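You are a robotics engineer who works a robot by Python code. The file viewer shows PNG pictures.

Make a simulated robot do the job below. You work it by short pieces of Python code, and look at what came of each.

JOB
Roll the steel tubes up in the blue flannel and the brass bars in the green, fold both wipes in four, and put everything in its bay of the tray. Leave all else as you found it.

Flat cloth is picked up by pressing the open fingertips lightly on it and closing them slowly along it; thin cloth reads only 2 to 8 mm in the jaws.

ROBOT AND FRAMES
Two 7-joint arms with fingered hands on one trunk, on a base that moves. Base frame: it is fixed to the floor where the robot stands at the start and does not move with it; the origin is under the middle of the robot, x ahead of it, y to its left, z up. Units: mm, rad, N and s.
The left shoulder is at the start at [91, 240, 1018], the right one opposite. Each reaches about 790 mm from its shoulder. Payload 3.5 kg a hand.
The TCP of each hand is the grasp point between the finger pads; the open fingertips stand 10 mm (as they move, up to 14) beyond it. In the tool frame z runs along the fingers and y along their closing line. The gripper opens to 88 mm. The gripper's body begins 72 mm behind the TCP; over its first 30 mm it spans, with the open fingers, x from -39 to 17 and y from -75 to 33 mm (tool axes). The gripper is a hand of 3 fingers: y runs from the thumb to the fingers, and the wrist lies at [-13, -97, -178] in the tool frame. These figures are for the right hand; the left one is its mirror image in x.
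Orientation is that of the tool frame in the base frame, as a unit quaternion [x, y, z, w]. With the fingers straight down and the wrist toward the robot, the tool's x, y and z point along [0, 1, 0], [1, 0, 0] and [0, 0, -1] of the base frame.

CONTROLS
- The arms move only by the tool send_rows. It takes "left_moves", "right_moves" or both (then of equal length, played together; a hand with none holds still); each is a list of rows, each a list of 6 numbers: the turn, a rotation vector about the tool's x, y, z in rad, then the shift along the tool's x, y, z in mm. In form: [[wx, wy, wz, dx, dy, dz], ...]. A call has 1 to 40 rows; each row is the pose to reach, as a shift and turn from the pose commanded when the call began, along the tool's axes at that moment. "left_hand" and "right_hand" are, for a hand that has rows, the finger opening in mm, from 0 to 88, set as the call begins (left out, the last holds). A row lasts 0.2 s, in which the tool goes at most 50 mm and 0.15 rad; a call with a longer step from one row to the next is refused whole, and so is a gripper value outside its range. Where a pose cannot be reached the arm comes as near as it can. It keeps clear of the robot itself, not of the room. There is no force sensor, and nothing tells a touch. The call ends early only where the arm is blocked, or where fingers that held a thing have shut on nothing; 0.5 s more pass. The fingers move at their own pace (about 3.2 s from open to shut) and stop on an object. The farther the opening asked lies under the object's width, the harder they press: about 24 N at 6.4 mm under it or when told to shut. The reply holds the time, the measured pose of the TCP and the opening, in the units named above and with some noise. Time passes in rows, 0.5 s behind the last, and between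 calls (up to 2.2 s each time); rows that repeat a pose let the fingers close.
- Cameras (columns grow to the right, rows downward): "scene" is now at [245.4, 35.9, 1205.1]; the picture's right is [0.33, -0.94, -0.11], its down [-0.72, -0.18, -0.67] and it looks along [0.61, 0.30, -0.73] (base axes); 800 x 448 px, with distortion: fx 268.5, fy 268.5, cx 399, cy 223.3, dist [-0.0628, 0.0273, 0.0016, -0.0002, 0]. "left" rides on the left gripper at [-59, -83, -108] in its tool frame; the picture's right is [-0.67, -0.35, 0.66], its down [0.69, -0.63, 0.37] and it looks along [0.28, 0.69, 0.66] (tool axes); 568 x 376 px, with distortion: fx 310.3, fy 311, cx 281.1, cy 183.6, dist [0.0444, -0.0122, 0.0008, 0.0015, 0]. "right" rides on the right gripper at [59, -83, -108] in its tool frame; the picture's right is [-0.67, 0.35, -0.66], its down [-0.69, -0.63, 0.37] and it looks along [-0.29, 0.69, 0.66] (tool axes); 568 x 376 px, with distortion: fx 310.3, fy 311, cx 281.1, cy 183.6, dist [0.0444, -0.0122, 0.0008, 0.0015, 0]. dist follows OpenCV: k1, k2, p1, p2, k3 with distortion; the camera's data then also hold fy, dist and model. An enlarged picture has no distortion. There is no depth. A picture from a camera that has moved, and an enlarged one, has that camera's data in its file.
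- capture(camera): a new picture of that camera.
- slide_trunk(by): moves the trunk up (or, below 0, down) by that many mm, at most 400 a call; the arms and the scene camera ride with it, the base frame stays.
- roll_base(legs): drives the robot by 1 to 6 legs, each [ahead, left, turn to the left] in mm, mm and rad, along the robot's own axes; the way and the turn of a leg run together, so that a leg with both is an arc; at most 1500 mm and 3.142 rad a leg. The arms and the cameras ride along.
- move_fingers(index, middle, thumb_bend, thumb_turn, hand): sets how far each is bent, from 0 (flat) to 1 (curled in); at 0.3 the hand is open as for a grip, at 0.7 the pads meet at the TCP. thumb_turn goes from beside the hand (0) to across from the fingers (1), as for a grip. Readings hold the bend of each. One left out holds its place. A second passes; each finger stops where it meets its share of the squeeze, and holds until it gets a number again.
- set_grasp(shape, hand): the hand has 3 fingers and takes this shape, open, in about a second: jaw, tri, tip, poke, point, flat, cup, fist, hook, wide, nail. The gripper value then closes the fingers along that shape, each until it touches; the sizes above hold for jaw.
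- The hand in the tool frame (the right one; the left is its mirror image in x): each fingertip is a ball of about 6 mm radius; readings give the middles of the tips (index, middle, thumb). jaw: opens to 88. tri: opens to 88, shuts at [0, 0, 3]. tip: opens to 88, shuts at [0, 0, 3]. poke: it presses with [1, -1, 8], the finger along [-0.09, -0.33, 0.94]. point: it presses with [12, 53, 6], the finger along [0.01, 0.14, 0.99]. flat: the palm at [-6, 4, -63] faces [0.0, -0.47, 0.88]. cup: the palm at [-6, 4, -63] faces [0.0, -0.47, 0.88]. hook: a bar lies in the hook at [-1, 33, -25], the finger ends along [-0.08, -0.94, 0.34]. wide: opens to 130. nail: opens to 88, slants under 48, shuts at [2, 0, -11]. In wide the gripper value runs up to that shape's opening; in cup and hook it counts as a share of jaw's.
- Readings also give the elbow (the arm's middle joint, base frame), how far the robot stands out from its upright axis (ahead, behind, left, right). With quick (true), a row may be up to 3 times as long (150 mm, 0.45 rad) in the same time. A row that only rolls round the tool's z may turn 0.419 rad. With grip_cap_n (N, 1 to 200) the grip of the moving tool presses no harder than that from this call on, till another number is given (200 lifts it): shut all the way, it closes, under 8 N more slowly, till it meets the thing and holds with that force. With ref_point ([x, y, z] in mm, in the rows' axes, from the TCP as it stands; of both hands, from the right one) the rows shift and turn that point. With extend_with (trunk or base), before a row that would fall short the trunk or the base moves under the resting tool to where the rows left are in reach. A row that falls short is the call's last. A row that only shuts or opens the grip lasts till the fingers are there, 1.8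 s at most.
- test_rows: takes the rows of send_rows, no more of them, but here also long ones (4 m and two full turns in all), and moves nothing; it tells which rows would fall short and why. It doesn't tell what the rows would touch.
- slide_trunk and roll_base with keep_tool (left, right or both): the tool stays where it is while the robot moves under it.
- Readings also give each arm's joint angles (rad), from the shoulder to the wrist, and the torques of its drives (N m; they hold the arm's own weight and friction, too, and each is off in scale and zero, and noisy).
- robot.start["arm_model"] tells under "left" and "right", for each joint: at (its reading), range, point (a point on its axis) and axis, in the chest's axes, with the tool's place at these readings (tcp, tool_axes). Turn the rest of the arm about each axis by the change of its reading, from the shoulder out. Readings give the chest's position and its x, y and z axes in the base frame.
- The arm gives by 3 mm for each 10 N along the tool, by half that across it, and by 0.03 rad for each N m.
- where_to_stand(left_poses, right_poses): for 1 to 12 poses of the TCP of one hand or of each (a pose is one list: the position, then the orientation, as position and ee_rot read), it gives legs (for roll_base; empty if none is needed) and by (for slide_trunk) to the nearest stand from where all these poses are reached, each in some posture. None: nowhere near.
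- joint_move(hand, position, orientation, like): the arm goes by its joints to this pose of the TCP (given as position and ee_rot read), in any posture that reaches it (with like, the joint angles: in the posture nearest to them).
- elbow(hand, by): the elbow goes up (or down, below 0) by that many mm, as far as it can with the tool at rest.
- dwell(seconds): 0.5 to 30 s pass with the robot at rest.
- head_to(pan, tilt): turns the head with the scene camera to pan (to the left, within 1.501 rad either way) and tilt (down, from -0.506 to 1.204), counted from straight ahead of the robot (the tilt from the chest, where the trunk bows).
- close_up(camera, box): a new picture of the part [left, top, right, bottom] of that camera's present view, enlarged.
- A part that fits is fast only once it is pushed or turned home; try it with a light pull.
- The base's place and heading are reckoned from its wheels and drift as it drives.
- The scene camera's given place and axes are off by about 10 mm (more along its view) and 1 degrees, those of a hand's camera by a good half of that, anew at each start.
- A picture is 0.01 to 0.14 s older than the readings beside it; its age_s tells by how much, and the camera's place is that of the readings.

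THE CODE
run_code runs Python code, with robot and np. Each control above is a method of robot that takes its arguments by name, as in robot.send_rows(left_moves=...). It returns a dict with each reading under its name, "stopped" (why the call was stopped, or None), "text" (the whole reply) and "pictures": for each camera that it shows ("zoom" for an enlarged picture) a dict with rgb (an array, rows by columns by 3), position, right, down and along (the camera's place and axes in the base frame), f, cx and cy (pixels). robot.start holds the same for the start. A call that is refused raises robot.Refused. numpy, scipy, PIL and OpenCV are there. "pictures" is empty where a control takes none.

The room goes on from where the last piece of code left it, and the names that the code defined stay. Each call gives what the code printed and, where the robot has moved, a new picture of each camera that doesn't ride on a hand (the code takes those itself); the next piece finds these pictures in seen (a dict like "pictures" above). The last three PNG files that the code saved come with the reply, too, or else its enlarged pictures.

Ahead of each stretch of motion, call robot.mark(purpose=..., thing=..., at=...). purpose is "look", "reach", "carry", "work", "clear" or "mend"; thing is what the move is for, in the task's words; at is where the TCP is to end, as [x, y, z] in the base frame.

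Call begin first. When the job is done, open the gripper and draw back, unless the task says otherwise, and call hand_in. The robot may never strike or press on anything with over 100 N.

Request:
begin()

```text
The code runs in /workdir/runs/start0.
clock: 0.0
left_position: [369.0, 424.6, 1018.1]
left_ee_rot: [0.707, 0.707, 0.0, -0.001]
left_width: 87.7
left_shape: jaw
left_bend: [0.3, 0.3, 0.3, 0.97]
left_fingertips: [[-5.5, 49.3, 2.0], [10.0, 49.9, 3.0], [0.2, -49.7, 0.3]]
left_joint angles: [-0.494, 1.468, 1.477, 2.189, 2.309, -1.888, 1.07]
left_joint torques: [0.18, 5.67, 5.85, -1.48, -0.03, 0.27, 0.11]
left_elbow: [54.0, 539.0, 1037.0]
right_position: [546.5, -368.2, 997.1]
right_ee_rot: [0.707, 0.707, 0.0, 0.0]
right_width: 87.7
right_shape: jaw
right_bend: [0.3, 0.3, 0.3, 0.97]
right_fingertips: [[5.2, 48.7, 1.7], [-9.2, 50.3, 2.7], [-0.1, -50.8, 1.0]]
right_joint angles: [1.091, 1.632, -0.286, 1.888, 1.976, -1.714, 1.131]
right_joint torques: [7.73, 7.47, 6.02, -0.8, -0.07, 0.17, 0.06]
right_elbow: [221.0, -518.0, 1063.0]
trunk travel left (down, up): [-112.0, 342.0]
robot x, y, heading: [2.3, 0.8, 0.002]
stands out: [610.0, 240.0, 610.0, 580.0]
chest position: [64.5, 0.2, 1023.6]
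chest axes: [[0.9522, -0.0001, -0.3055], [0.0, 1.0, -0.0002], [0.3055, 0.0002, 0.9522]]
head pan, tilt: [0.353, 0.536]
at 0 s; pictures: scene
```

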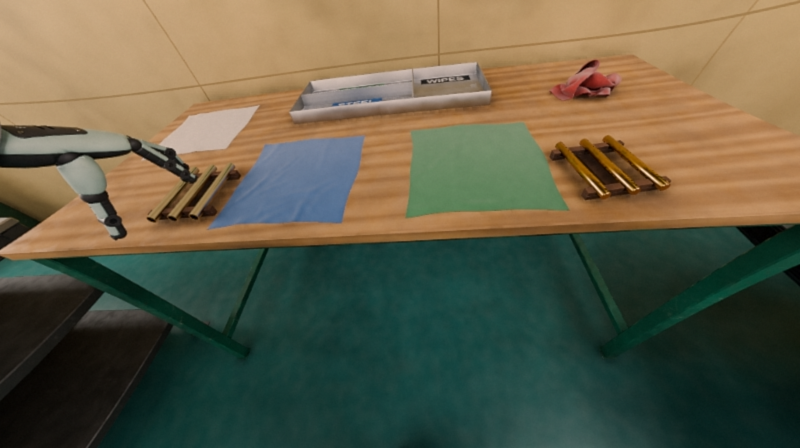

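```python
print(robot.start.keys())
for k,v in robot.start.items():
    if k not in('pictures','text'): print(k,v)
p=robot.start['pictures']['scene']
print({k:v for k,v in p.items() if k!='rgb'})
from PIL import Image
def save(pic,name,s=1):
    im=Image.fromarray(np.asarray(pic['rgb']).astype(np.uint8))
    if s!=1: im=im.resize((int(im.width*s),int(im.height*s)),Image.LANCZOS)
    im.save(name)
r=robot.close_up(camera='scene',box=[270,40,510,140]); save(r['pictures']['zoom'],'a.png')
print({k:v for k,v in r['pictures']['zoom'].items() if k!='rgb'}, r['pictures']['zoom']['rgb'].shape)
r=robot.close_up(camera='scene',box=[120,90,380,240]); save(r['pictures']['zoom'],'b.png')
r=robot.close_up(camera='scene',box=[400,40,700,230]); save(r['pictures']['zoom'],'c.png')
```

```text
dict_keys(['stopped', 'text', 'clock', 'left_position', 'left_ee_rot', 'left_width', 'left_shape', 'left_bend', 'left_fingertips', 'left_joint angles', 'left_joint torques', 'left_elbow', 'right_position', 'right_ee_rot', 'right_width', 'right_shape', 'right_bend', 'right_fingertips', 'right_joint angles', 'right_joint torques', 'right_elbow', 'trunk travel left (down, up)', 'robot x, y, heading', 'stands out', 'chest position', 'chest axes', 'head pan, tilt', 'pictures', 'arm_model'])
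stopped None
clock 0.0
left_position [369.0, 424.6, 1018.1]
left_ee_rot [0.707, 0.707, 0.0, -0.001]
left_width 87.7
left_shape jaw
left_bend [0.3, 0.3, 0.3, 0.97]
left_fingertips [[-5.5, 49.3, 2.0], [10.0, 49.9, 3.0], [0.2, -49.7, 0.3]]
left_joint angles [-0.494, 1.468, 1.477, 2.189, 2.309, -1.888, 1.07]
left_joint torques [0.18, 5.67, 5.85, -1.48, -0.03, 0.27, 0.11]
left_elbow [54.0, 539.0, 1037.0]
right_position [546.5, -368.2, 997.1]
right_ee_rot [0.707, 0.707, 0.0, 0.0]
right_width 87.7
right_shape jaw
right_bend [0.3, 0.3, 0.3, 0.97]
right_fingertips [[5.2, 48.7, 1.7], [-9.2, 50.3, 2.7], [-0.1, -50.8, 1.0]]
right_joint angles [1.091, 1.632, -0.286, 1.888, 1.976, -1.714, 1.131]
right_joint torques [7.73, 7.47, 6.02, -0.8, -0.07, 0.17, 0.06]
right_elbow [221.0, -518.0, 1063.0]
trunk travel left (down, up) [-112.0, 342.0]
robot x, y, heading [2.3, 0.8, 0.002]
stands out [610.0, 240.0, 610.0, 580.0]
chest position [64.5, 0.2, 1023.6]
chest axes [[0.9522, -0.0001, -0.3055], [0.0, 1.0, -0.0002], [0.3055, 0.0002, 0.9522]]
head pan, tilt [0.353, 0.536]
arm_model {'left': {'at': [-0.49358, 1.46765, 1.47585, 2.18917, 2.30872, -1.88914, 1.06901], 'range': [[-1.15192, 2.96706], [-0.40143, 2.56563], [-2.56563, 2.56563], [0.03491, 2.51327], [-2.86234, 2.86234], [-2.86234, 2.86234], [-3.00197, 3.00197]], 'point': [[36.6, 172.8, 0.5], [27.1, 239.5, 2.8], [10.3, 328.1, -2.5], [-13.9, 539.1, 9.5], [38.5, 523.7, 88.3], [141.0, 436.6, 228.7], [186.0, 436.7, 197.1]], 'axis': [[0.001, -0.9553, -0.2957], [0.882, 0.1401, -0.4499], [0.1857, -0.9809, 0.0586], [0.837, 0.1267, -0.5323], [-0.5271, 0.4481, -0.7221], [-0.8454, -0.4167, -0.3341], [-0.8182, -0.0013, 0.5749]], 'slides': [False, False, False, False, False, False, False], 'tcp': [287.9, 424.2, 89.2], 'tool_axes': [[-0.0007, 1.0, 0.0013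], [0.9516, 0.0003, 0.3075], [0.3074, 0.0014, -0.9516]]}, 'right': {'at': [1.09066, 1.63118, -0.28641, 1.8881, 1.97554, -1.71339, 1.13028], 'range': [[-1.15192, 2.96706], [-0.40143, 2.56563], [-2.56563, 2.56563], [0.03491, 2.51327], [-2.86234, 2.86234], [-2.86234, 2.86234], [-3.00197, 3.00197]], 'point': [[36.6, -173.2, 0.4], [54.2, -237.4, 10.7], [73.2, -324.2, 27.2], [137.2, -518.6, 85.2], [202.7, -490.9, 149.7], [316.3, -381.3, 263.1], [361.3, -381.3, 231.5]], 'axis': [[-0.0009, -0.9554, 0.2954], [-0.4594, -0.262, -0.8487], [0.21, -0.9605, 0.1828], [-0.6981, -0.0164, 0.7158], [0.5848, 0.5637, 0.5833], [0.8593, -0.3698, 0.3533], [0.8184, 0.0003, -0.5746]], 'slides': [False, False, False, False, False, False, False], 'tcp': [463.3, -368.6, 123.7], 'tool_axes': [[0.0003, 1.0, 0.0009], [0.9515, -0.0006, 0.3078], [0.3078, 0.0008, -0.9515]]}}
{'position': array([ 245.4,   35.9, 1205.1]), 'right': array([ 0.3288, -0.9385, -0.1053]), 'down': array([-0.7187, -0.1763, -0.6726]), 'along': array([ 0.6127,  0.2969, -0.7325]), 'f': 268.5, 'cx': 399.0, 'cy': 223.3, 'fy': 268.5, 'dist': array([-0.0628,  0.0273,  0.0016, -0.0002,  0.    ]), 'model': 'radial', 'age_s': 0.045}
{'position': array([ 245.4,   35.9, 1205.1]), 'right': array([ 0.3288, -0.9385, -0.1053]), 'down': array([-0.7187, -0.1763, -0.6726]), 'along': array([ 0.6127,  0.2969, -0.7325]), 'f': 865.3, 'cx': 430.1, 'cy': 665.3, 'age_s': 0.045} (448, 800, 3)
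at 0 s; pictures: a.png, b.png, c.png
```

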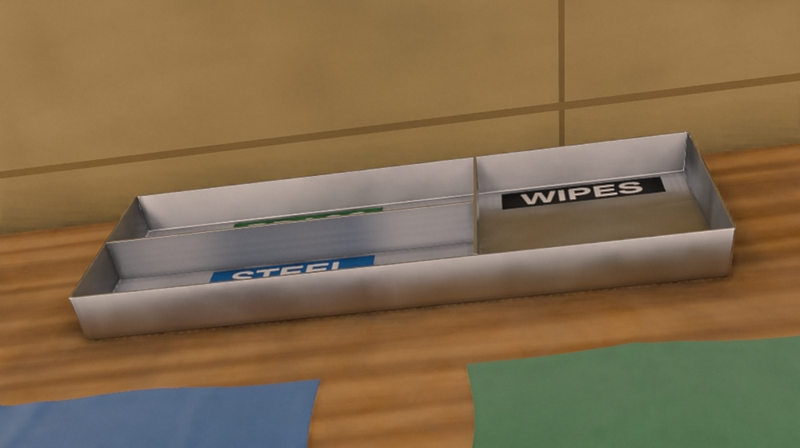

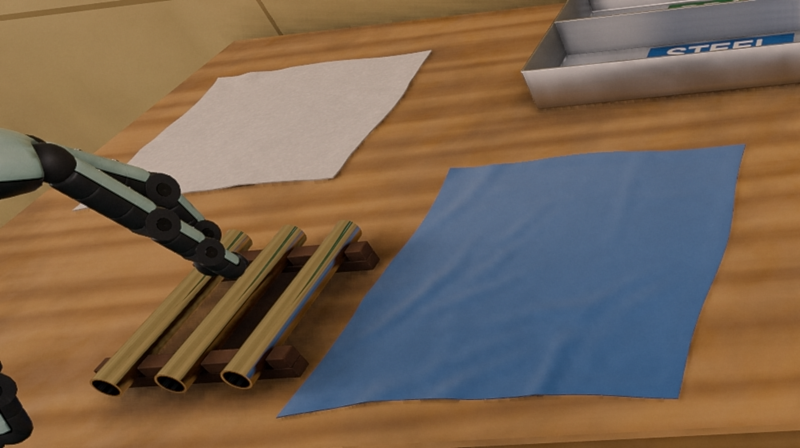

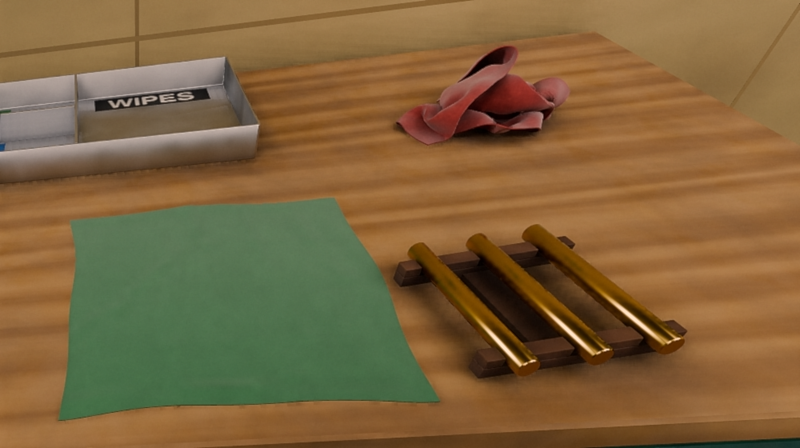

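```python
L0=robot.capture(camera='left')['pictures']['left']; R0=robot.capture(camera='right')['pictures']['right']; S0=robot.capture(camera='scene')['pictures']['scene']
save(L0,'a.png',2);save(R0,'b.png',2);save(S0,'c.png',2)
for p in (L0,R0): print({k:v for k,v in p.items() if k!='rgb'})
```

```text
{'position': array([ 285.9,  365.2, 1125.9]), 'right': array([-0.3508, -0.6683, -0.656 ]), 'down': array([-0.6291,  0.6871, -0.3635]), 'along': array([ 0.6937,  0.2852, -0.6614]), 'f': 310.3, 'cx': 281.1, 'cy': 183.6, 'fy': 311.0, 'dist': array([ 0.0444, -0.0122,  0.0008,  0.0015,  0.    ]), 'model': 'radial', 'age_s': 0.04}
{'position': array([ 462.6, -309.1, 1106.1]), 'right': array([ 0.348 , -0.6716,  0.6542]), 'down': array([-0.6317, -0.6836, -0.3657]), 'along': array([ 0.6927, -0.286 , -0.662 ]), 'f': 310.3, 'cx': 281.1, 'cy': 183.6, 'fy': 311.0, 'dist': array([ 0.0444, -0.0122,  0.0008,  0.0015,  0.    ]), 'model': 'radial', 'age_s': 0.025}
at 0 s; pictures: a.png, b.png, c.png
```

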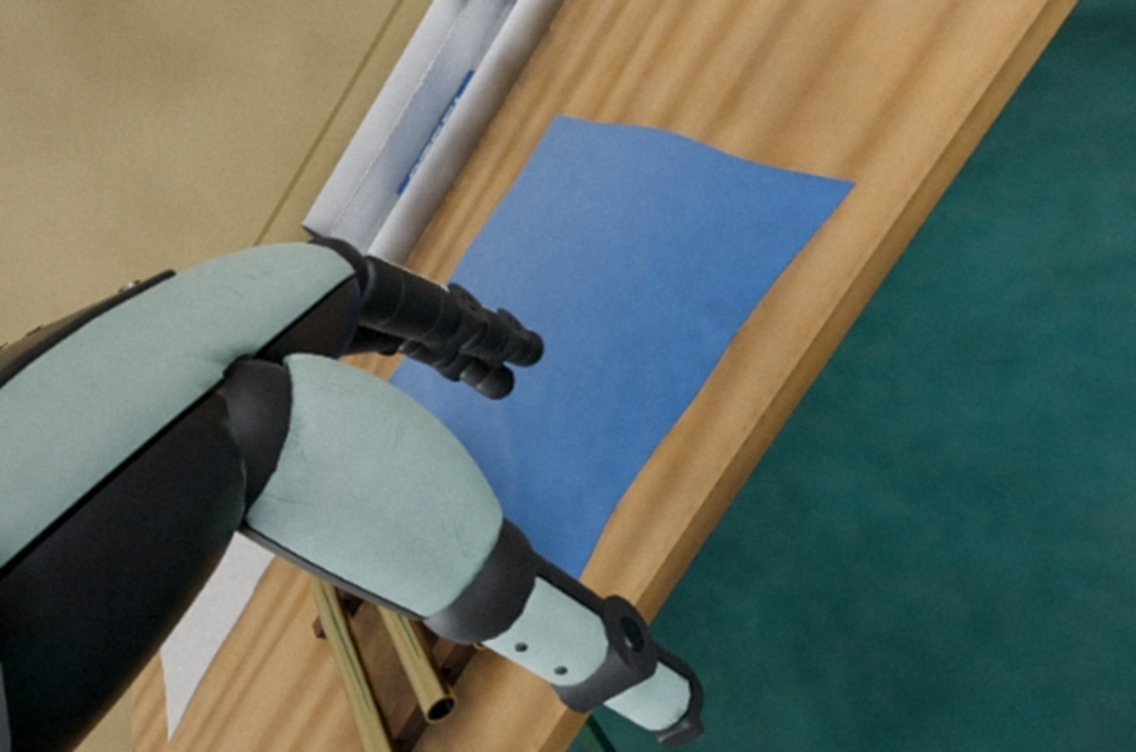

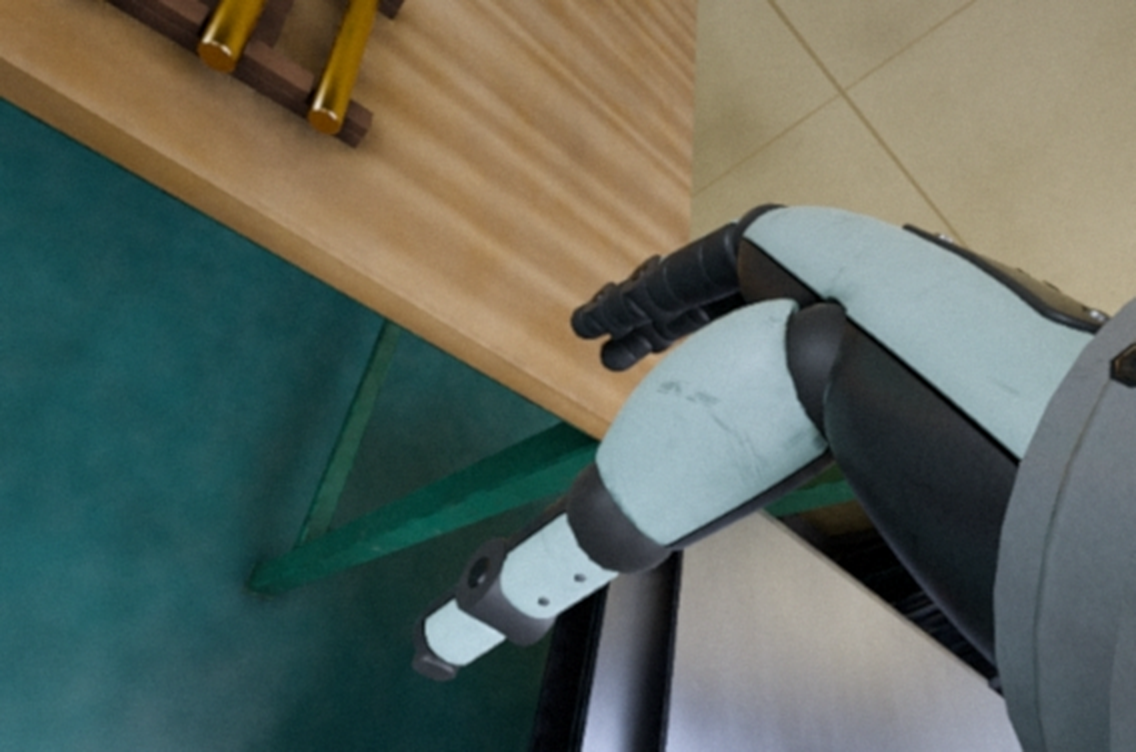

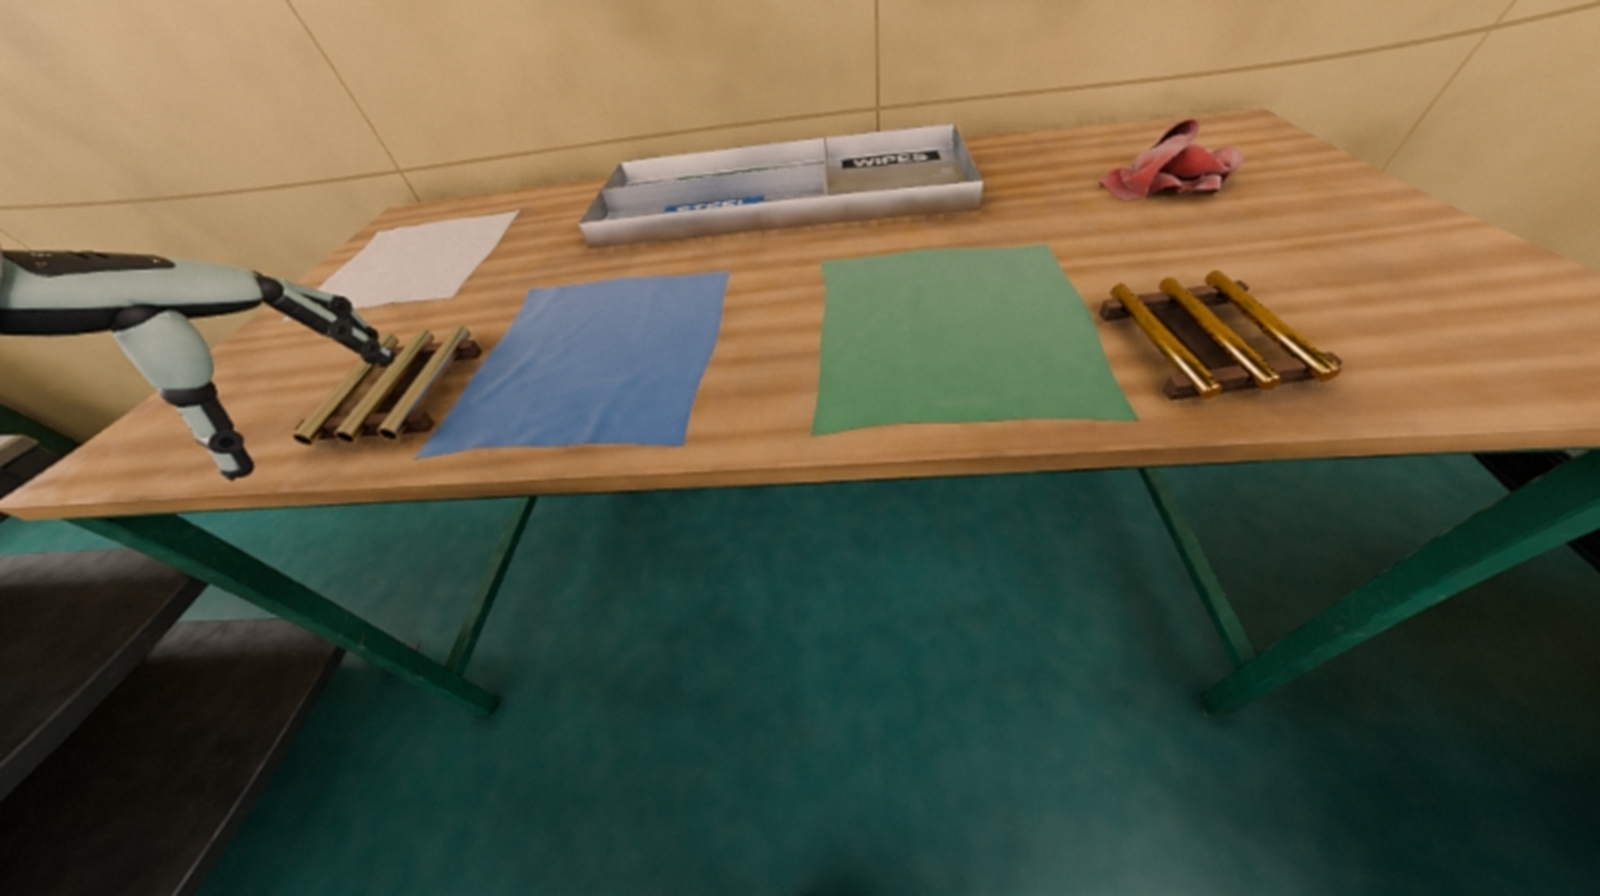

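```python
import cv2
from scipy.spatial.transform import Rotation as Rot
def ray(p,u,v):
    K=np.array([[p['f'],0,p['cx']],[0,p.get('fy',p['f']),p['cy']],[0,0,1.]])
    d=np.array(p.get('dist',np.zeros(5)),float)
    xy=cv2.undistortPointsIter(np.array([[[u,v]]],float),K,d,None,None,(3,50,1e-9))[0,0]
    w=xy[0]*np.array(p['right'])+xy[1]*np.array(p['down'])+np.array(p['along'])
    return np.array(p['position'],float),w/np.linalg.norm(w)
def onz(p,u,v,z):
    o,w=ray(p,u,v); return o+w*(z-o[2])/w[2]
def proj(p,X):
    X=np.atleast_2d(np.array(X,float))-np.array(p['position'])
    C=np.stack([X@p['right'],X@p['down'],X@p['along']],1)
    K=np.array([[p['f'],0,p['cx']],[0,p.get('fy',p['f']),p['cy']],[0,0,1.]])
    d=np.array(p.get('dist',np.zeros(5)),float)
    return cv2.projectPoints(C,np.zeros(3),np.zeros(3),K,d)[0][:,0]
def tri(*obs):
    A=np.zeros((3,3));b=np.zeros(3);rs=[]
    for p,u,v in obs:
        o,w=ray(p,u,v);M=np.eye(3)-np.outer(w,w);A+=M;b+=M@o;rs.append((o,M))
    X=np.linalg.solve(A,b)
    return X.round(1),[round(float(np.linalg.norm(M@(X-o))),1) for o,M in rs]
def h(u,v): return (u/2-.25,v/2-.25)
print(tri((S0,*h(729,271)),(L0,*h(558,115))))
print(tri((S0,*h(684,445)),(L0,*h(855,183))))
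print(tri((S0,*h(346,436)),(L0,*h(441,709))))
print(tri((S0,*h(1327,373)),(R0,*h(325,122))))
print(tri((S0,*h(1267,381)),(R0,*h(218,57))))
print(tri((S0,*h(580,226)),(L0,*h(365,256))))
print(tri((S0,*h(620,163)),(L0,*h(303,224))))
```

```text
(array([813.8, 373. , 849.3]), [5.7, 5.7])
(array([523. , 290.4, 842.9]), [1.2, 1.2])
(array([433.7, 644.2, 865.5]), [2.0, 2.0])
(array([ 699.7, -239.7,  882.9]), [1.5, 1.5])
(array([ 683.8, -195.9,  879.4]), [1.3, 1.3])
(array([794.3, 572.7, 914.8]), [3.7, 3.7])
(array([1053.3,  681.8,  895.7]), [7.7, 7.7])
at 0 s; pictures: none, as the robot has not moved
```

```python
def topview(p,z,x0,x1,y0,y1,s=1.0,grid=50,name=None):
    H=int((x1-x0)*s);W=int((y1-y0)*s)
    xs=x1-(np.arange(H)+.5)/s; ys=y1-(np.arange(W)+.5)/s
    X,Y=np.meshgrid(xs,ys,indexing='ij')
    P=np.stack([X,Y,np.full_like(X,z)],-1).reshape(-1,3)-np.array(p['position'])
    a=P@p['right'];b=P@p['down'];c=P@p['along']
    bad=c<1;c[bad]=1;a=a/c;b=b/c
    d=np.array(p.get('dist',np.zeros(5)),float);r2=a*a+b*b
    k=1+d[0]*r2+d[1]*r2*r2
    u=(a*k+2*d[2]*a*b+d[3]*(r2+2*a*a))*p['f']+p['cx'];v=(b*k+d[2]*(r2+2*b*b)+2*d[3]*a*b)*p.get('fy',p['f'])+p['cy']
    u[bad]=-10
    im=cv2.remap(np.asarray(p['rgb']).astype(np.uint8),u.reshape(H,W).astype(np.float32),v.reshape(H,W).astype(np.float32),cv2.INTER_CUBIC)
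    im=np.ascontiguousarray(im)
    if grid:
        ov=im.copy()
        for x in range(int(np.ceil(x0/grid))*grid,int(x1),grid):
            r=int((x1-x)*s);cv2.line(ov,(0,r),(W,r),(255,255,255),1)
        for y in range(int(np.ceil(y0/grid))*grid,int(y1),grid):
            c=int((y1-y)*s);cv2.line(ov,(c,0),(c,H),(255,255,255),1)
        im=cv2.addWeighted(ov,.3,im,.7,0)
        for x in range(int(np.ceil(x0/grid))*grid,int(x1),grid):
            cv2.putText(im,str(x),(2,int((x1-x)*s)-2),0,.4,(255,255,0),1)
        for y in range(int(np.ceil(y0/grid))*grid,int(y1),grid):
            cv2.putText(im,str(y),(int((y1-y)*s)+2,12),0,.4,(255,255,0),1)
    if name: Image.fromarray(im).save(name)
    return im
topview(S0,848,200,1500,-600,1200,0.8,100,'a.png');
```

```text
at 0 s; pictures: a.png
```

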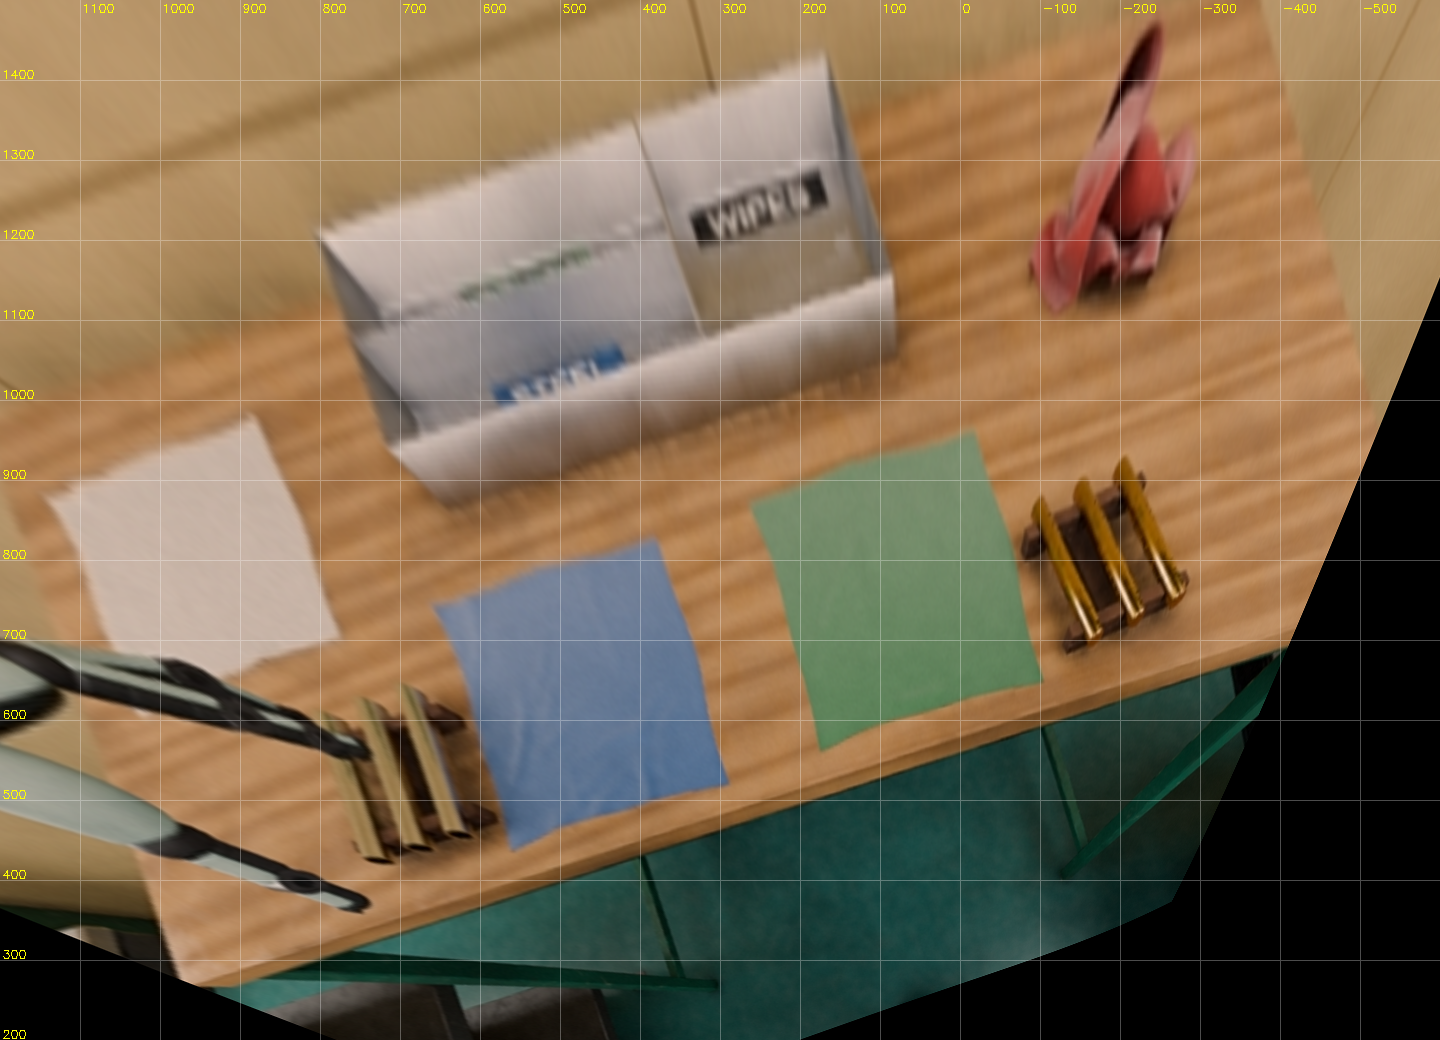

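```python
np.set_printoptions(precision=1,suppress=True,linewidth=160)
ZT=848.
E=np.array([onz(S0,*h(u,v),ZT) for u,v in [(20,508),(400,490),(800,468),(1200,445),(1590,429)]])
print(E)
d=np.polyfit(E[:,1],E[:,0],1); TH=np.arctan(-d[0]); print(TH,d)
class Fr:
    def __init__(s,o,th): s.o=np.array([o[0],o[1],0.]); s.th=th; s.R=Rot.from_euler('z',th).as_matrix()
    def b(s,p): return np.array(p,float)@s.R.T+s.o
    def t(s,p): return (np.array(p,float)-s.o)@s.R
T=Fr([np.polyval(d,240),240],TH)
pts={'blue':[(417,457),(684,445),(729,271),(528,290)],'green':[(812,435),(1138,420),(1047,246),(821,263)],'white':[(285,319),(452,297),(519,211),(380,232)],'traybase':[(588,247),(981,207)],'table':[(0,505),(386,209),(1266,110)],'red':[(1100,185),(1130,201),(1215,192)]}
for k,v in pts.items(): print(k,[T.t(onz(S0,*h(*q),ZT))[:2] for q in v])
for k,z,v in [('steel',872,[(303,438),(346,436),(388,432),(390,340),(427,335),(464,331)]),('brass',872,[(1210,389),(1267,381),(1327,373),(1118,291),(1167,285),(1214,277)]),('rim',890,[(580,226),(983,181),(954,124),(620,163),(604,189),(827,194),(826,137)])]:
    print(k,[T.t(onz(S0,*h(*q),z))[:2] for q in v])
print('robot',T.t([2.3,.8,0]))
AM=robot.start['arm_model']
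def fk(side,q,full=False):
    m=AM[side];R=np.eye(3);t=np.zeros(3);ps=[];ax=[]
    for i in range(7):
        p=np.array(m['point'][i]);a=np.array(m['axis'][i]);a=a/np.linalg.norm(a)
        ps.append(R@p+t);ax.append(R@a)
        Ri=Rot.from_rotvec(-0*a+a*(q[i]-m['at'][i])).as_matrix()
        t=R@(p-Ri@p)+t;R=R@Ri
    P=R@np.array(m['tcp'])+t;Rt=R@np.array(m['tool_axes']).T
    return (P,Rt,np.array(ps),np.array(ax)) if full else (P,Rt)
for s in('left','right'):
    P,Rt,ps,ax=fk(s,AM[s]['at'],True); print(((ps-P)@Rt)); print((ax@Rt*100))
```

```text
[[ 274.2  937.1  848. ]
 [ 398.8  540.2  848. ]
 [ 521.   171.1  848. ]
 [ 628.5 -151.1  848. ]
 [ 711.7 -414.5  848. ]]
0.3145732624589394 [ -0.3 577.3]
blue [array([ 40.3, 321.9]), array([35.1, 38.5]), array([354.6,  31.6]), array([356.6, 323.7])]
green [array([ 38.6, -82.6]), array([  34.9, -373.5]), array([ 354.2, -386.6]), array([354.6, -93. ])]
white [array([344.2, 710.7]), array([359.3, 444.3]), array([650.9, 458.9]), array([631.4, 731.4])]
traybase [array([471.9, 269.1]), array([ 483.2, -329.5])]
table [array([  7.4, 758.6]), array([746. , 789.3]), array([ 781.3, -892.9])]
red [array([ 527.6, -516.2]), array([ 466.5, -536.1]), array([ 474.4, -656.7])]
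steel [array([ 54.5, 444.8]), array([ 53.1, 393.6]), array([ 54.8, 346.4]), array([223.2, 445.7]), array([226.6, 396. ]), array([227.6, 345.8])]
brass [array([  44.4, -430. ]), array([  50.5, -480.8]), array([  56.3, -533.3]), array([ 203.4, -411.8]), array([ 208.9, -465.3]), array([ 218.4, -518.8])]
rim [array([452.9, 258.9]), array([ 472.7, -324.6]), array([ 725.5, -329.8]), array([707.7, 265. ]), array([589.3, 261.1]), array([ 474.5, -105.7]), array([ 722.1, -107.8])]
robot [-546.5  -73.7    0. ]
[[-251.3 -266.5    6.8]
 [-184.6 -274.8    1.8]
 [ -96.  -292.4    1.8]
 [ 115.  -311.7  -16.8]
 [  99.7 -237.6  -75.7]
 [  12.7  -96.9 -177.9]
 [  12.7  -63.8 -134. ]]
[[-95.6  -9.   28. ]
 [ 13.9  70.1  69.9]
 [-98.1  19.4  -0. ]
 [ 12.5  63.3  76.4]
 [ 44.8 -72.3  52.6]
 [-41.7 -90.7   5.7]
 [  0.  -60.2 -79.9]]
[[ 195.2 -444.1  -13.9]
 [ 131.  -424.1  -18.3]
 [  44.2 -400.9  -28.2]
 [-150.1 -322.   -63.9]
 [-122.4 -239.9 -105. ]
 [ -12.6  -97.  -177.9]
 [ -12.6  -63.9 -134. ]]
[[-95.5   9.1 -28.2]
 [-26.3 -69.8  66.6]
 [-96.   25.7 -11. ]
 [ -1.6 -44.4 -89.6]
 [ 56.4  73.6 -37.5]
 [-36.9  92.7  -7.2]
 [  0.   60.2  79.9]]
at 0 s; pictures: none, as the robot has not moved
```

```python
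def st(r,keys=('stopped','clock','left_position','left_ee_rot','left_width','right_position','right_ee_rot','right_width','robot x, y, heading','chest position','chest axes','trunk travel left (down, up)','head pan, tilt','left_elbow','right_elbow','stands out')):
    for k in keys:
        if k in r: print(k,r[k])
tgt=T.b([-385,178,0]); th=0.31
def leg_to(cur,tgt,th):
    # arc leg from cur (x,y,h) to tgt with heading th
    d=Rot.from_euler('z',-cur[2]).apply([tgt[0]-cur[0],tgt[1]-cur[1],0])[:2]; a=th-cur[2]
    if abs(a)<1e-4: return [float(d[0]),float(d[1]),0.]
    M=np.array([[np.sin(a),-(1-np.cos(a))],[1-np.cos(a),np.sin(a)]])/a
    v=np.linalg.solve(M,d); return [float(v[0]),float(v[1]),float(a)]
leg=leg_to([2.3,.8,.002],tgt,th);print(tgt,leg)
robot.mark(purpose='reach',thing='steel tubes',at=[float(x) for x in T.b([140,346,875])])
r=robot.slide_trunk(by=150); st(r)
r=robot.roll_base(legs=[leg]); st(r)
r=robot.head_to(pan=0.0,tilt=0.65); st(r)
```

```text
[ 78.  290.1   0. ] [120.24211916317115, 275.1484387662974, 0.308]
stopped None
clock 2.5
left_position [370.6, 424.7, 1166.6]
left_ee_rot [0.707, 0.707, -0.002, -0.002]
left_width 87.7
right_position [548.1, -368.4, 1145.1]
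right_ee_rot [0.707, 0.707, -0.002, -0.001]
right_width 87.7
robot x, y, heading [2.3, 0.8, 0.002]
chest position [3.7, 0.3, 1183.8]
chest axes [[0.9946, 0.0, -0.1041], [0.0, 1.0, -0.0002], [0.1041, 0.0002, 0.9946]]
trunk travel left (down, up) [-262.0, 192.0]
head pan, tilt [0.353, 0.536]
left_elbow [30.0, 539.0, 1229.0]
right_elbow [206.0, -499.0, 1227.0]
stands out [610.0, 230.0, 610.0, 560.0]
stopped None
clock 5.0
left_position [302.5, 811.8, 1167.3]
left_ee_rot [0.591, 0.807, -0.001, 0.0]
left_width 87.7
right_position [710.9, 109.2, 1147.1]
right_ee_rot [0.591, 0.807, -0.001, 0.001]
right_width 87.7
robot x, y, heading [75.8, 291.1, 0.309]
chest position [81.3, 296.4, 1184.2]
chest axes [[0.9483, 0.3, -0.1035], [-0.3018, 0.9534, -0.0015], [0.0983, 0.0326, 0.9946]]
trunk travel left (down, up) [-260.0, 194.0]
head pan, tilt [0.353, 0.536]
left_elbow [-56.0, 817.0, 1228.0]
right_elbow [425.0, -121.0, 1228.0]
stands out [610.0, 260.0, 610.0, 560.0]
stopped None
clock 6.3
left_position [302.4, 810.1, 1168.1]
left_ee_rot [0.591, 0.807, 0.0, -0.001]
left_width 87.7
right_position [710.7, 107.4, 1147.0]
right_ee_rot [0.591, 0.807, 0.0, 0.0]
right_width 87.7
robot x, y, heading [75.8, 290.9, 0.309]
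chest position [81.1, 294.8, 1184.3]
chest axes [[0.9484, 0.3, -0.103], [-0.3016, 0.9534, -0.0003], [0.0981, 0.0314, 0.9947]]
trunk travel left (down, up) [-260.0, 194.0]
head pan, tilt [0.0, 0.648]
left_elbow [-56.0, 817.0, 1228.0]
right_elbow [424.0, -121.0, 1228.0]
stands out [610.0, 260.0, 610.0, 560.0]
at 6 s; pictures: scene
```

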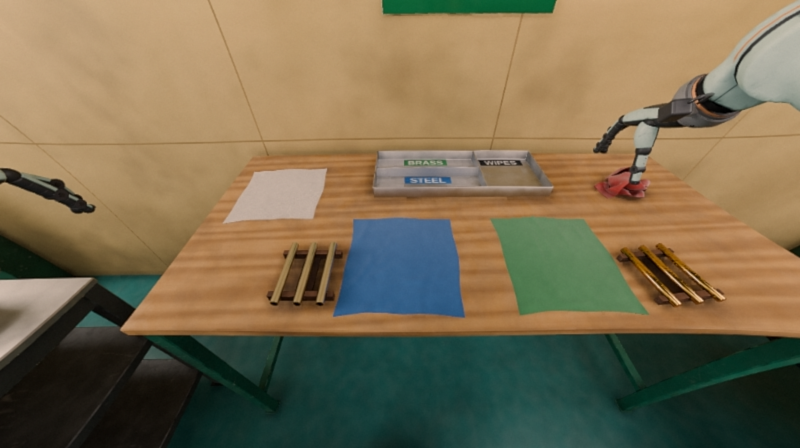

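```python
S1=seen['scene']; r1=r
L1=robot.capture(camera='left')['pictures']['left']; R1=robot.capture(camera='right')['pictures']['right']
def zoom(cam,box,name=None):
    z=robot.close_up(camera=cam,box=box)['pictures']['zoom']
    if name: save(z,name)
    return z
Z1a=zoom('scene',[250,200,490,334]); Z1b=zoom('scene',[480,190,750,340]); Z1c=zoom('scene',[350,120,680,220]); Z1d=zoom('scene',[200,140,400,250]); Z1e=zoom('scene',[560,100,720,200]); Z1f=zoom('scene',[0,150,130,230])
robot.mark(purpose='look',thing='sign above the tray',at=r['left_position'])
r=robot.head_to(pan=0.0,tilt=0.38)
save(Z1a,'a.png');save(L1,'b.png',2);save(R1,'c.png',2)
```

```text
at 7 s; pictures: scene, a.png, b.png, c.png
```

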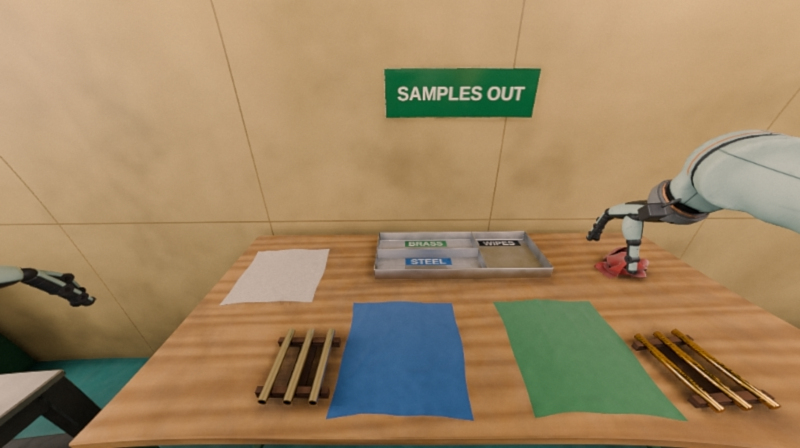

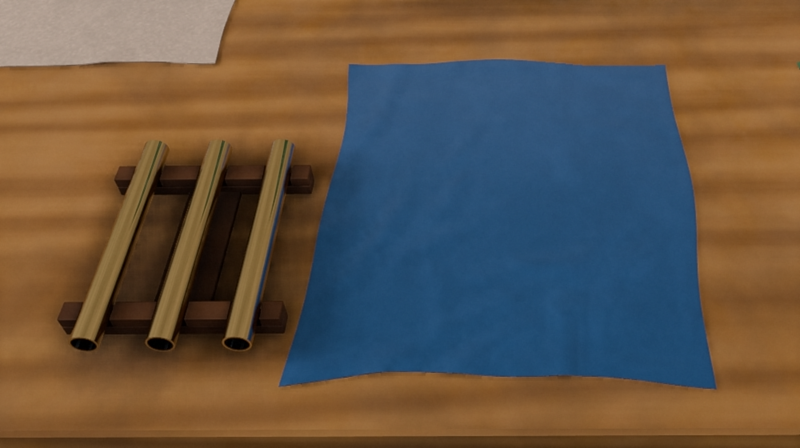

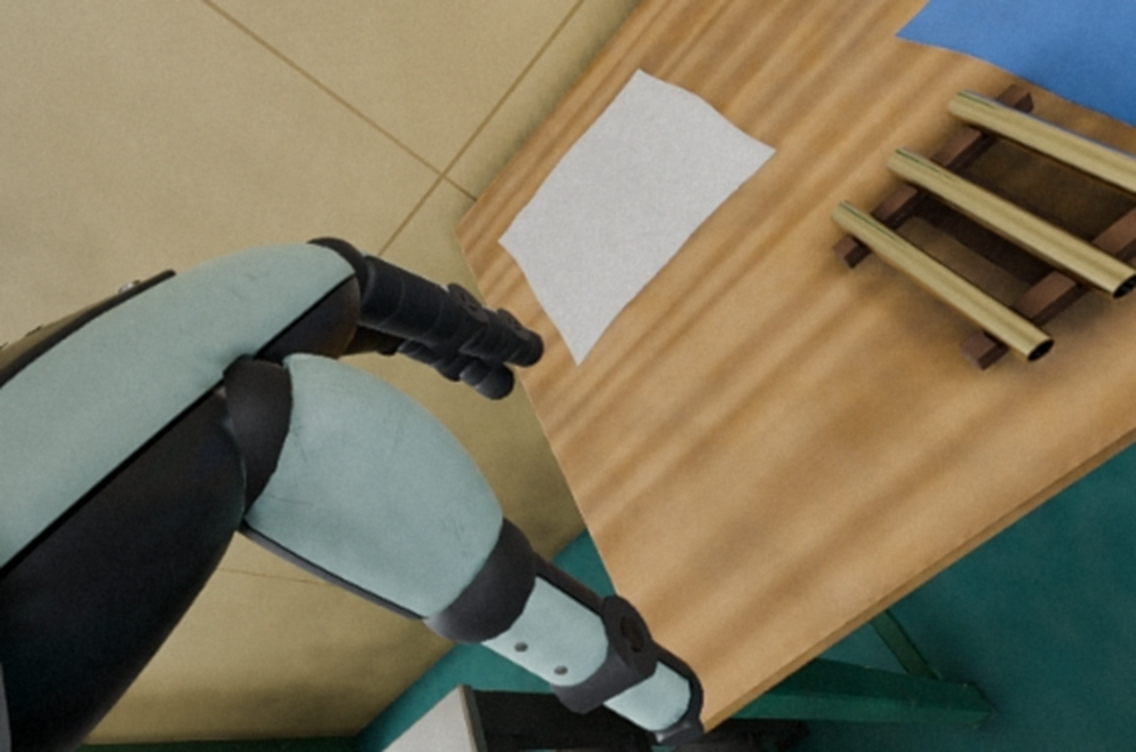

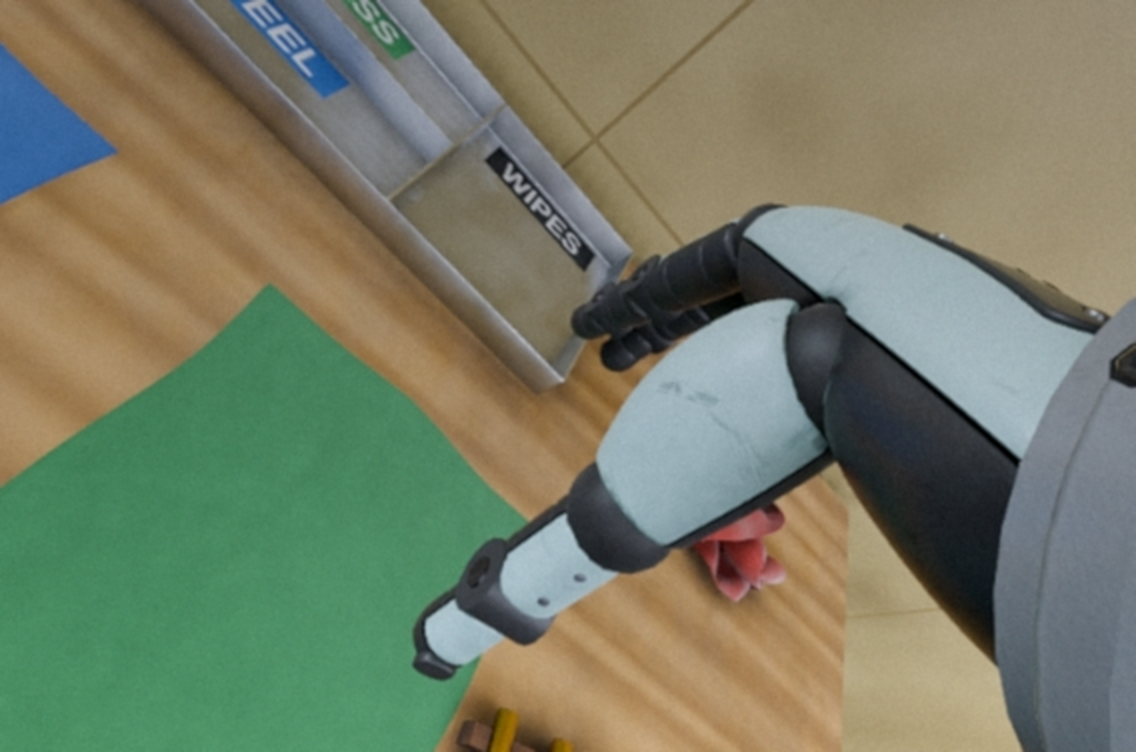

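```python
S2=seen['scene']; r2=r
robot.mark(purpose='look',thing='blue flannel',at=r['left_position'])
r=robot.head_to(pan=0.0,tilt=0.72); r3=r
S3=robot.capture(camera='scene')['pictures']['scene']
def crops(items,name,n=4,half=12,sc=12):
    # items: (pic,u,v,label); grid crops, cross at u,v
    tiles=[]
    for p,u,v,l in items:
        M=np.array([[sc,0,half*sc-u*sc],[0,sc,half*sc-v*sc]],float)
        t=cv2.warpAffine(np.asarray(p['rgb']).astype(np.uint8),M,(2*half*sc,2*half*sc),flags=cv2.INTER_CUBIC)
        c=half*sc
        cv2.line(t,(c-8,c),(c+8,c),(255,0,0),1);cv2.line(t,(c,c-8),(c,c+8),(255,0,0),1)
        cv2.putText(t,l,(3,14),0,.45,(255,255,0),1);cv2.rectangle(t,(0,0),(2*c-1,2*c-1),(0,0,0),1)
        tiles.append(t)
    while len(tiles)%n: tiles.append(np.zeros_like(tiles[0]))
    Image.fromarray(np.vstack([np.hstack(tiles[i:i+n]) for i in range(0,len(tiles),n)])).save(name)
save(S3,'a.png',2)
print(r['text'])
```

```text
clock: 8.7
left_position: [302.4, 810.0, 1168.2]
left_ee_rot: [0.591, 0.807, 0.0, -0.001]
left_width: 87.7
left_shape: jaw
left_bend: [0.3, 0.3, 0.3, 0.97]
left_fingertips: [[-5.5, 49.3, 2.0], [10.0, 49.9, 3.0], [0.2, -49.7, 0.3]]
left_joint angles: [-0.45, 1.637, 1.051, 2.07, 2.129, -1.669, 0.976]
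left_joint torques: [2.07, 6.82, 6.82, -1.23, -0.01, 0.24, 0.13]
left_elbow: [-56.0, 817.0, 1228.0]
right_position: [710.6, 107.3, 1147.1]
right_ee_rot: [0.591, 0.807, 0.0, 0.0]
right_width: 87.7
right_shape: jaw
right_bend: [0.3, 0.3, 0.3, 0.97]
right_fingertips: [[5.2, 48.7, 1.7], [-9.2, 50.3, 2.7], [-0.1, -50.8, 1.0]]
right_joint angles: [1.206, 1.442, -0.672, 1.681, 1.852, -1.616, 1.021]
right_joint torques: [9.97, 5.68, 6.27, -0.22, -0.08, 0.23, 0.13]
right_elbow: [424.0, -121.0, 1228.0]
trunk travel left (down, up): [-260.0, 194.0]
robot x, y, heading: [75.8, 290.9, 0.309]
stands out: [610.0, 260.0, 610.0, 560.0]
chest position: [81.1, 294.7, 1184.3]
chest axes: [[0.9484, 0.3, -0.103], [-0.3016, 0.9534, -0.0002], [0.0981, 0.0313, 0.9947]]
head pan, tilt: [0.0, 0.719]
at 9 s; pictures: scene, a.png
```

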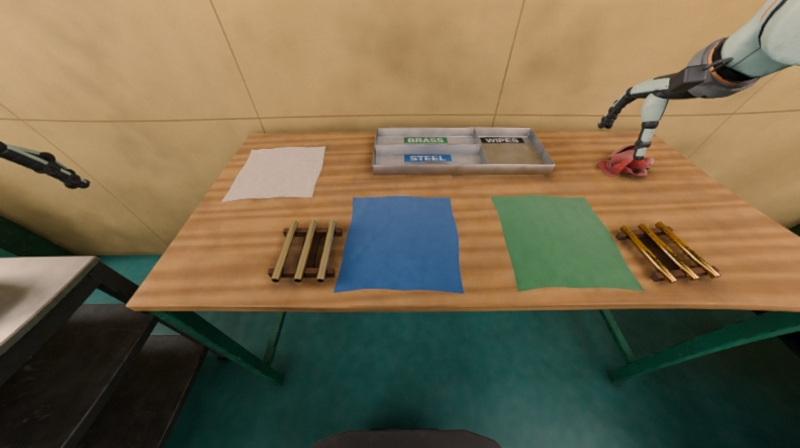

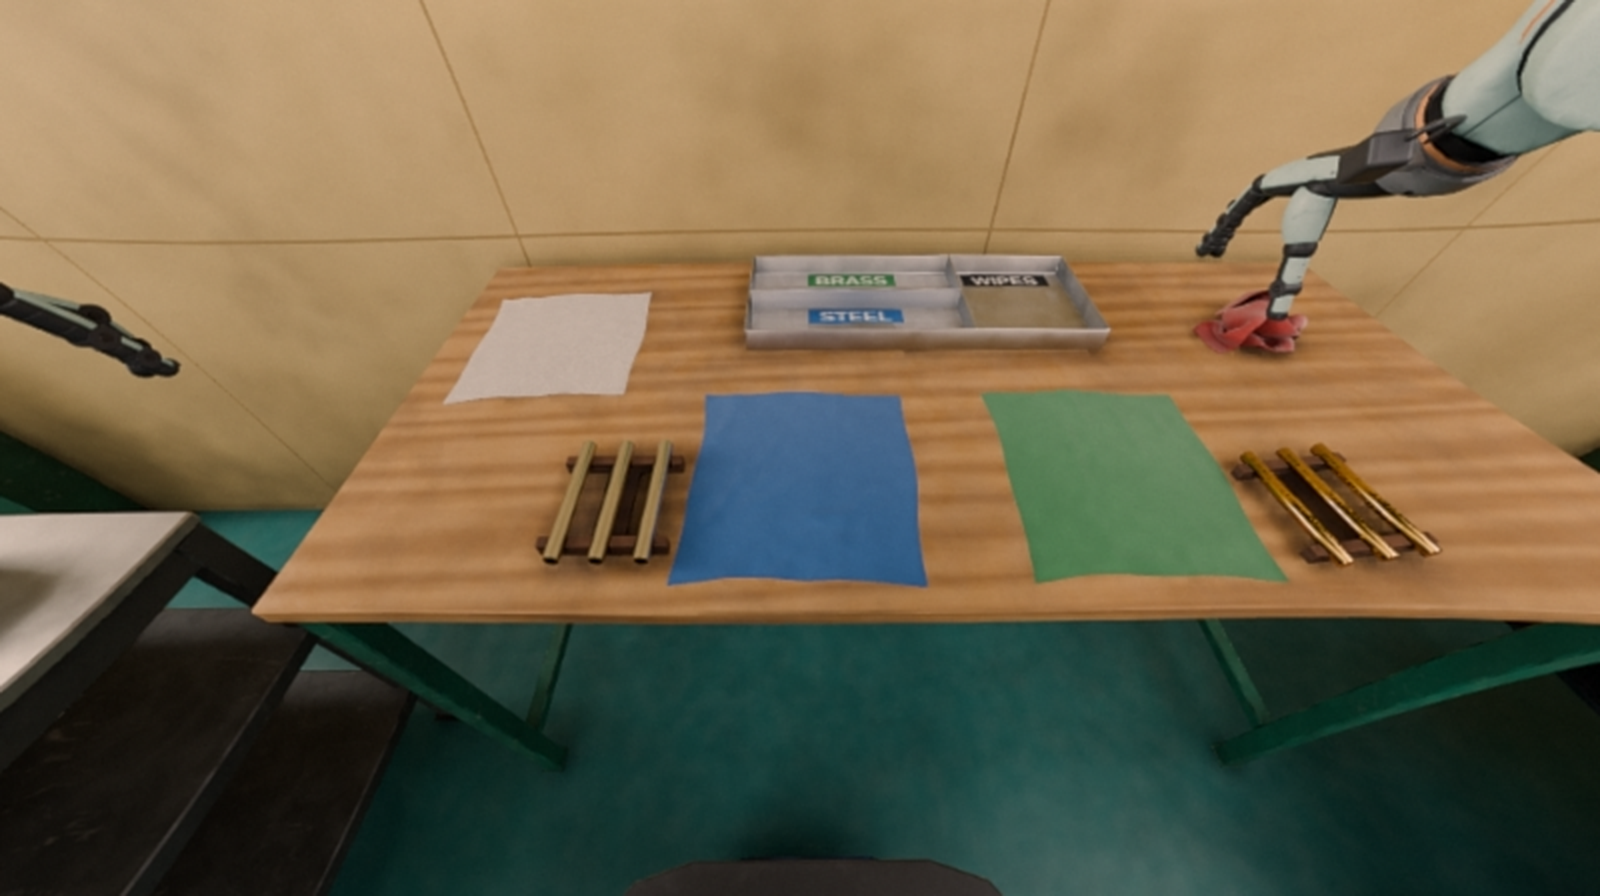

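```python
OB=[ # name, pic, u, v
('bNL','S3',*h(669,585)),('bNR','S3',*h(928,586)),('bFR','S3',*h(900,396)),('bFL','S3',*h(707,395)),
('gNL','S3',*h(1037,583)),('gNR','S3',*h(1289,581)),('gFR','S3',*h(1170,396)),('gFL','S3',*h(982,393)),
('wNL','S3',*h(444,404)),('wNR','S3',*h(624,394)),('wFR','S3',*h(651,292)),('wFL','S3',*h(503,300)),
('wNL','L1',*h(579,366)),('wNR','L1',*h(776,150)),('wFR','L1',*h(639,68)),('wFL','L1',*h(498,241)),
('bFL','L1',*h(895,35)),('bFR','R1',*h(118,153)),('gFL','R1',*h(270,283)),('bFR','L0',*h(558,115)),
('bNR','L0',*h(855,183)),('wNL','L0',*h(171,741)),('bNL','S0',*h(417,457)),('bNR','S0',*h(684,445)),
('bFR','S0',*h(729,271)),('bFL','S0',*h(528,290)),('gNL','S0',*h(812,435)),('gNR','S0',*h(1138,420)),
('gFR','S0',*h(1047,246)),('gFL','S0',*h(821,263)),('wNR','S0',*h(452,297)),('wFR','S0',*h(519,211))]
PICS=dict(S0=S0,S1=S1,S2=S2,S3=S3,L0=L0,L1=L1,R0=R0,R1=R1)
crops([(PICS[p],u,v,f'{i} {n} {p}') for i,(n,p,u,v) in enumerate(OB)],'a.png',n=8,half=8,sc=12)
def tipsb(r,s):
    R=Rot.from_quat(r[s+'_ee_rot']).as_matrix();return np.array(r[s+'_fingertips'])@R.T+r[s+'_position']
it=[]
for nm,rr,s in [('S3',r3,'left'),('S3',r3,'right'),('S0',robot.start,'left'),('L1',r1,'left'),('R1',r1,'right')]:
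    for k,(u,v) in enumerate(proj(PICS[nm],tipsb(rr,s))): it.append((PICS[nm],u,v,f'{nm} {s} {k} {u:.1f} {v:.1f}'))
crops(it,'b.png',n=6,half=24,sc=5)
```

```text
at 9 s; pictures: a.png, b.png
```

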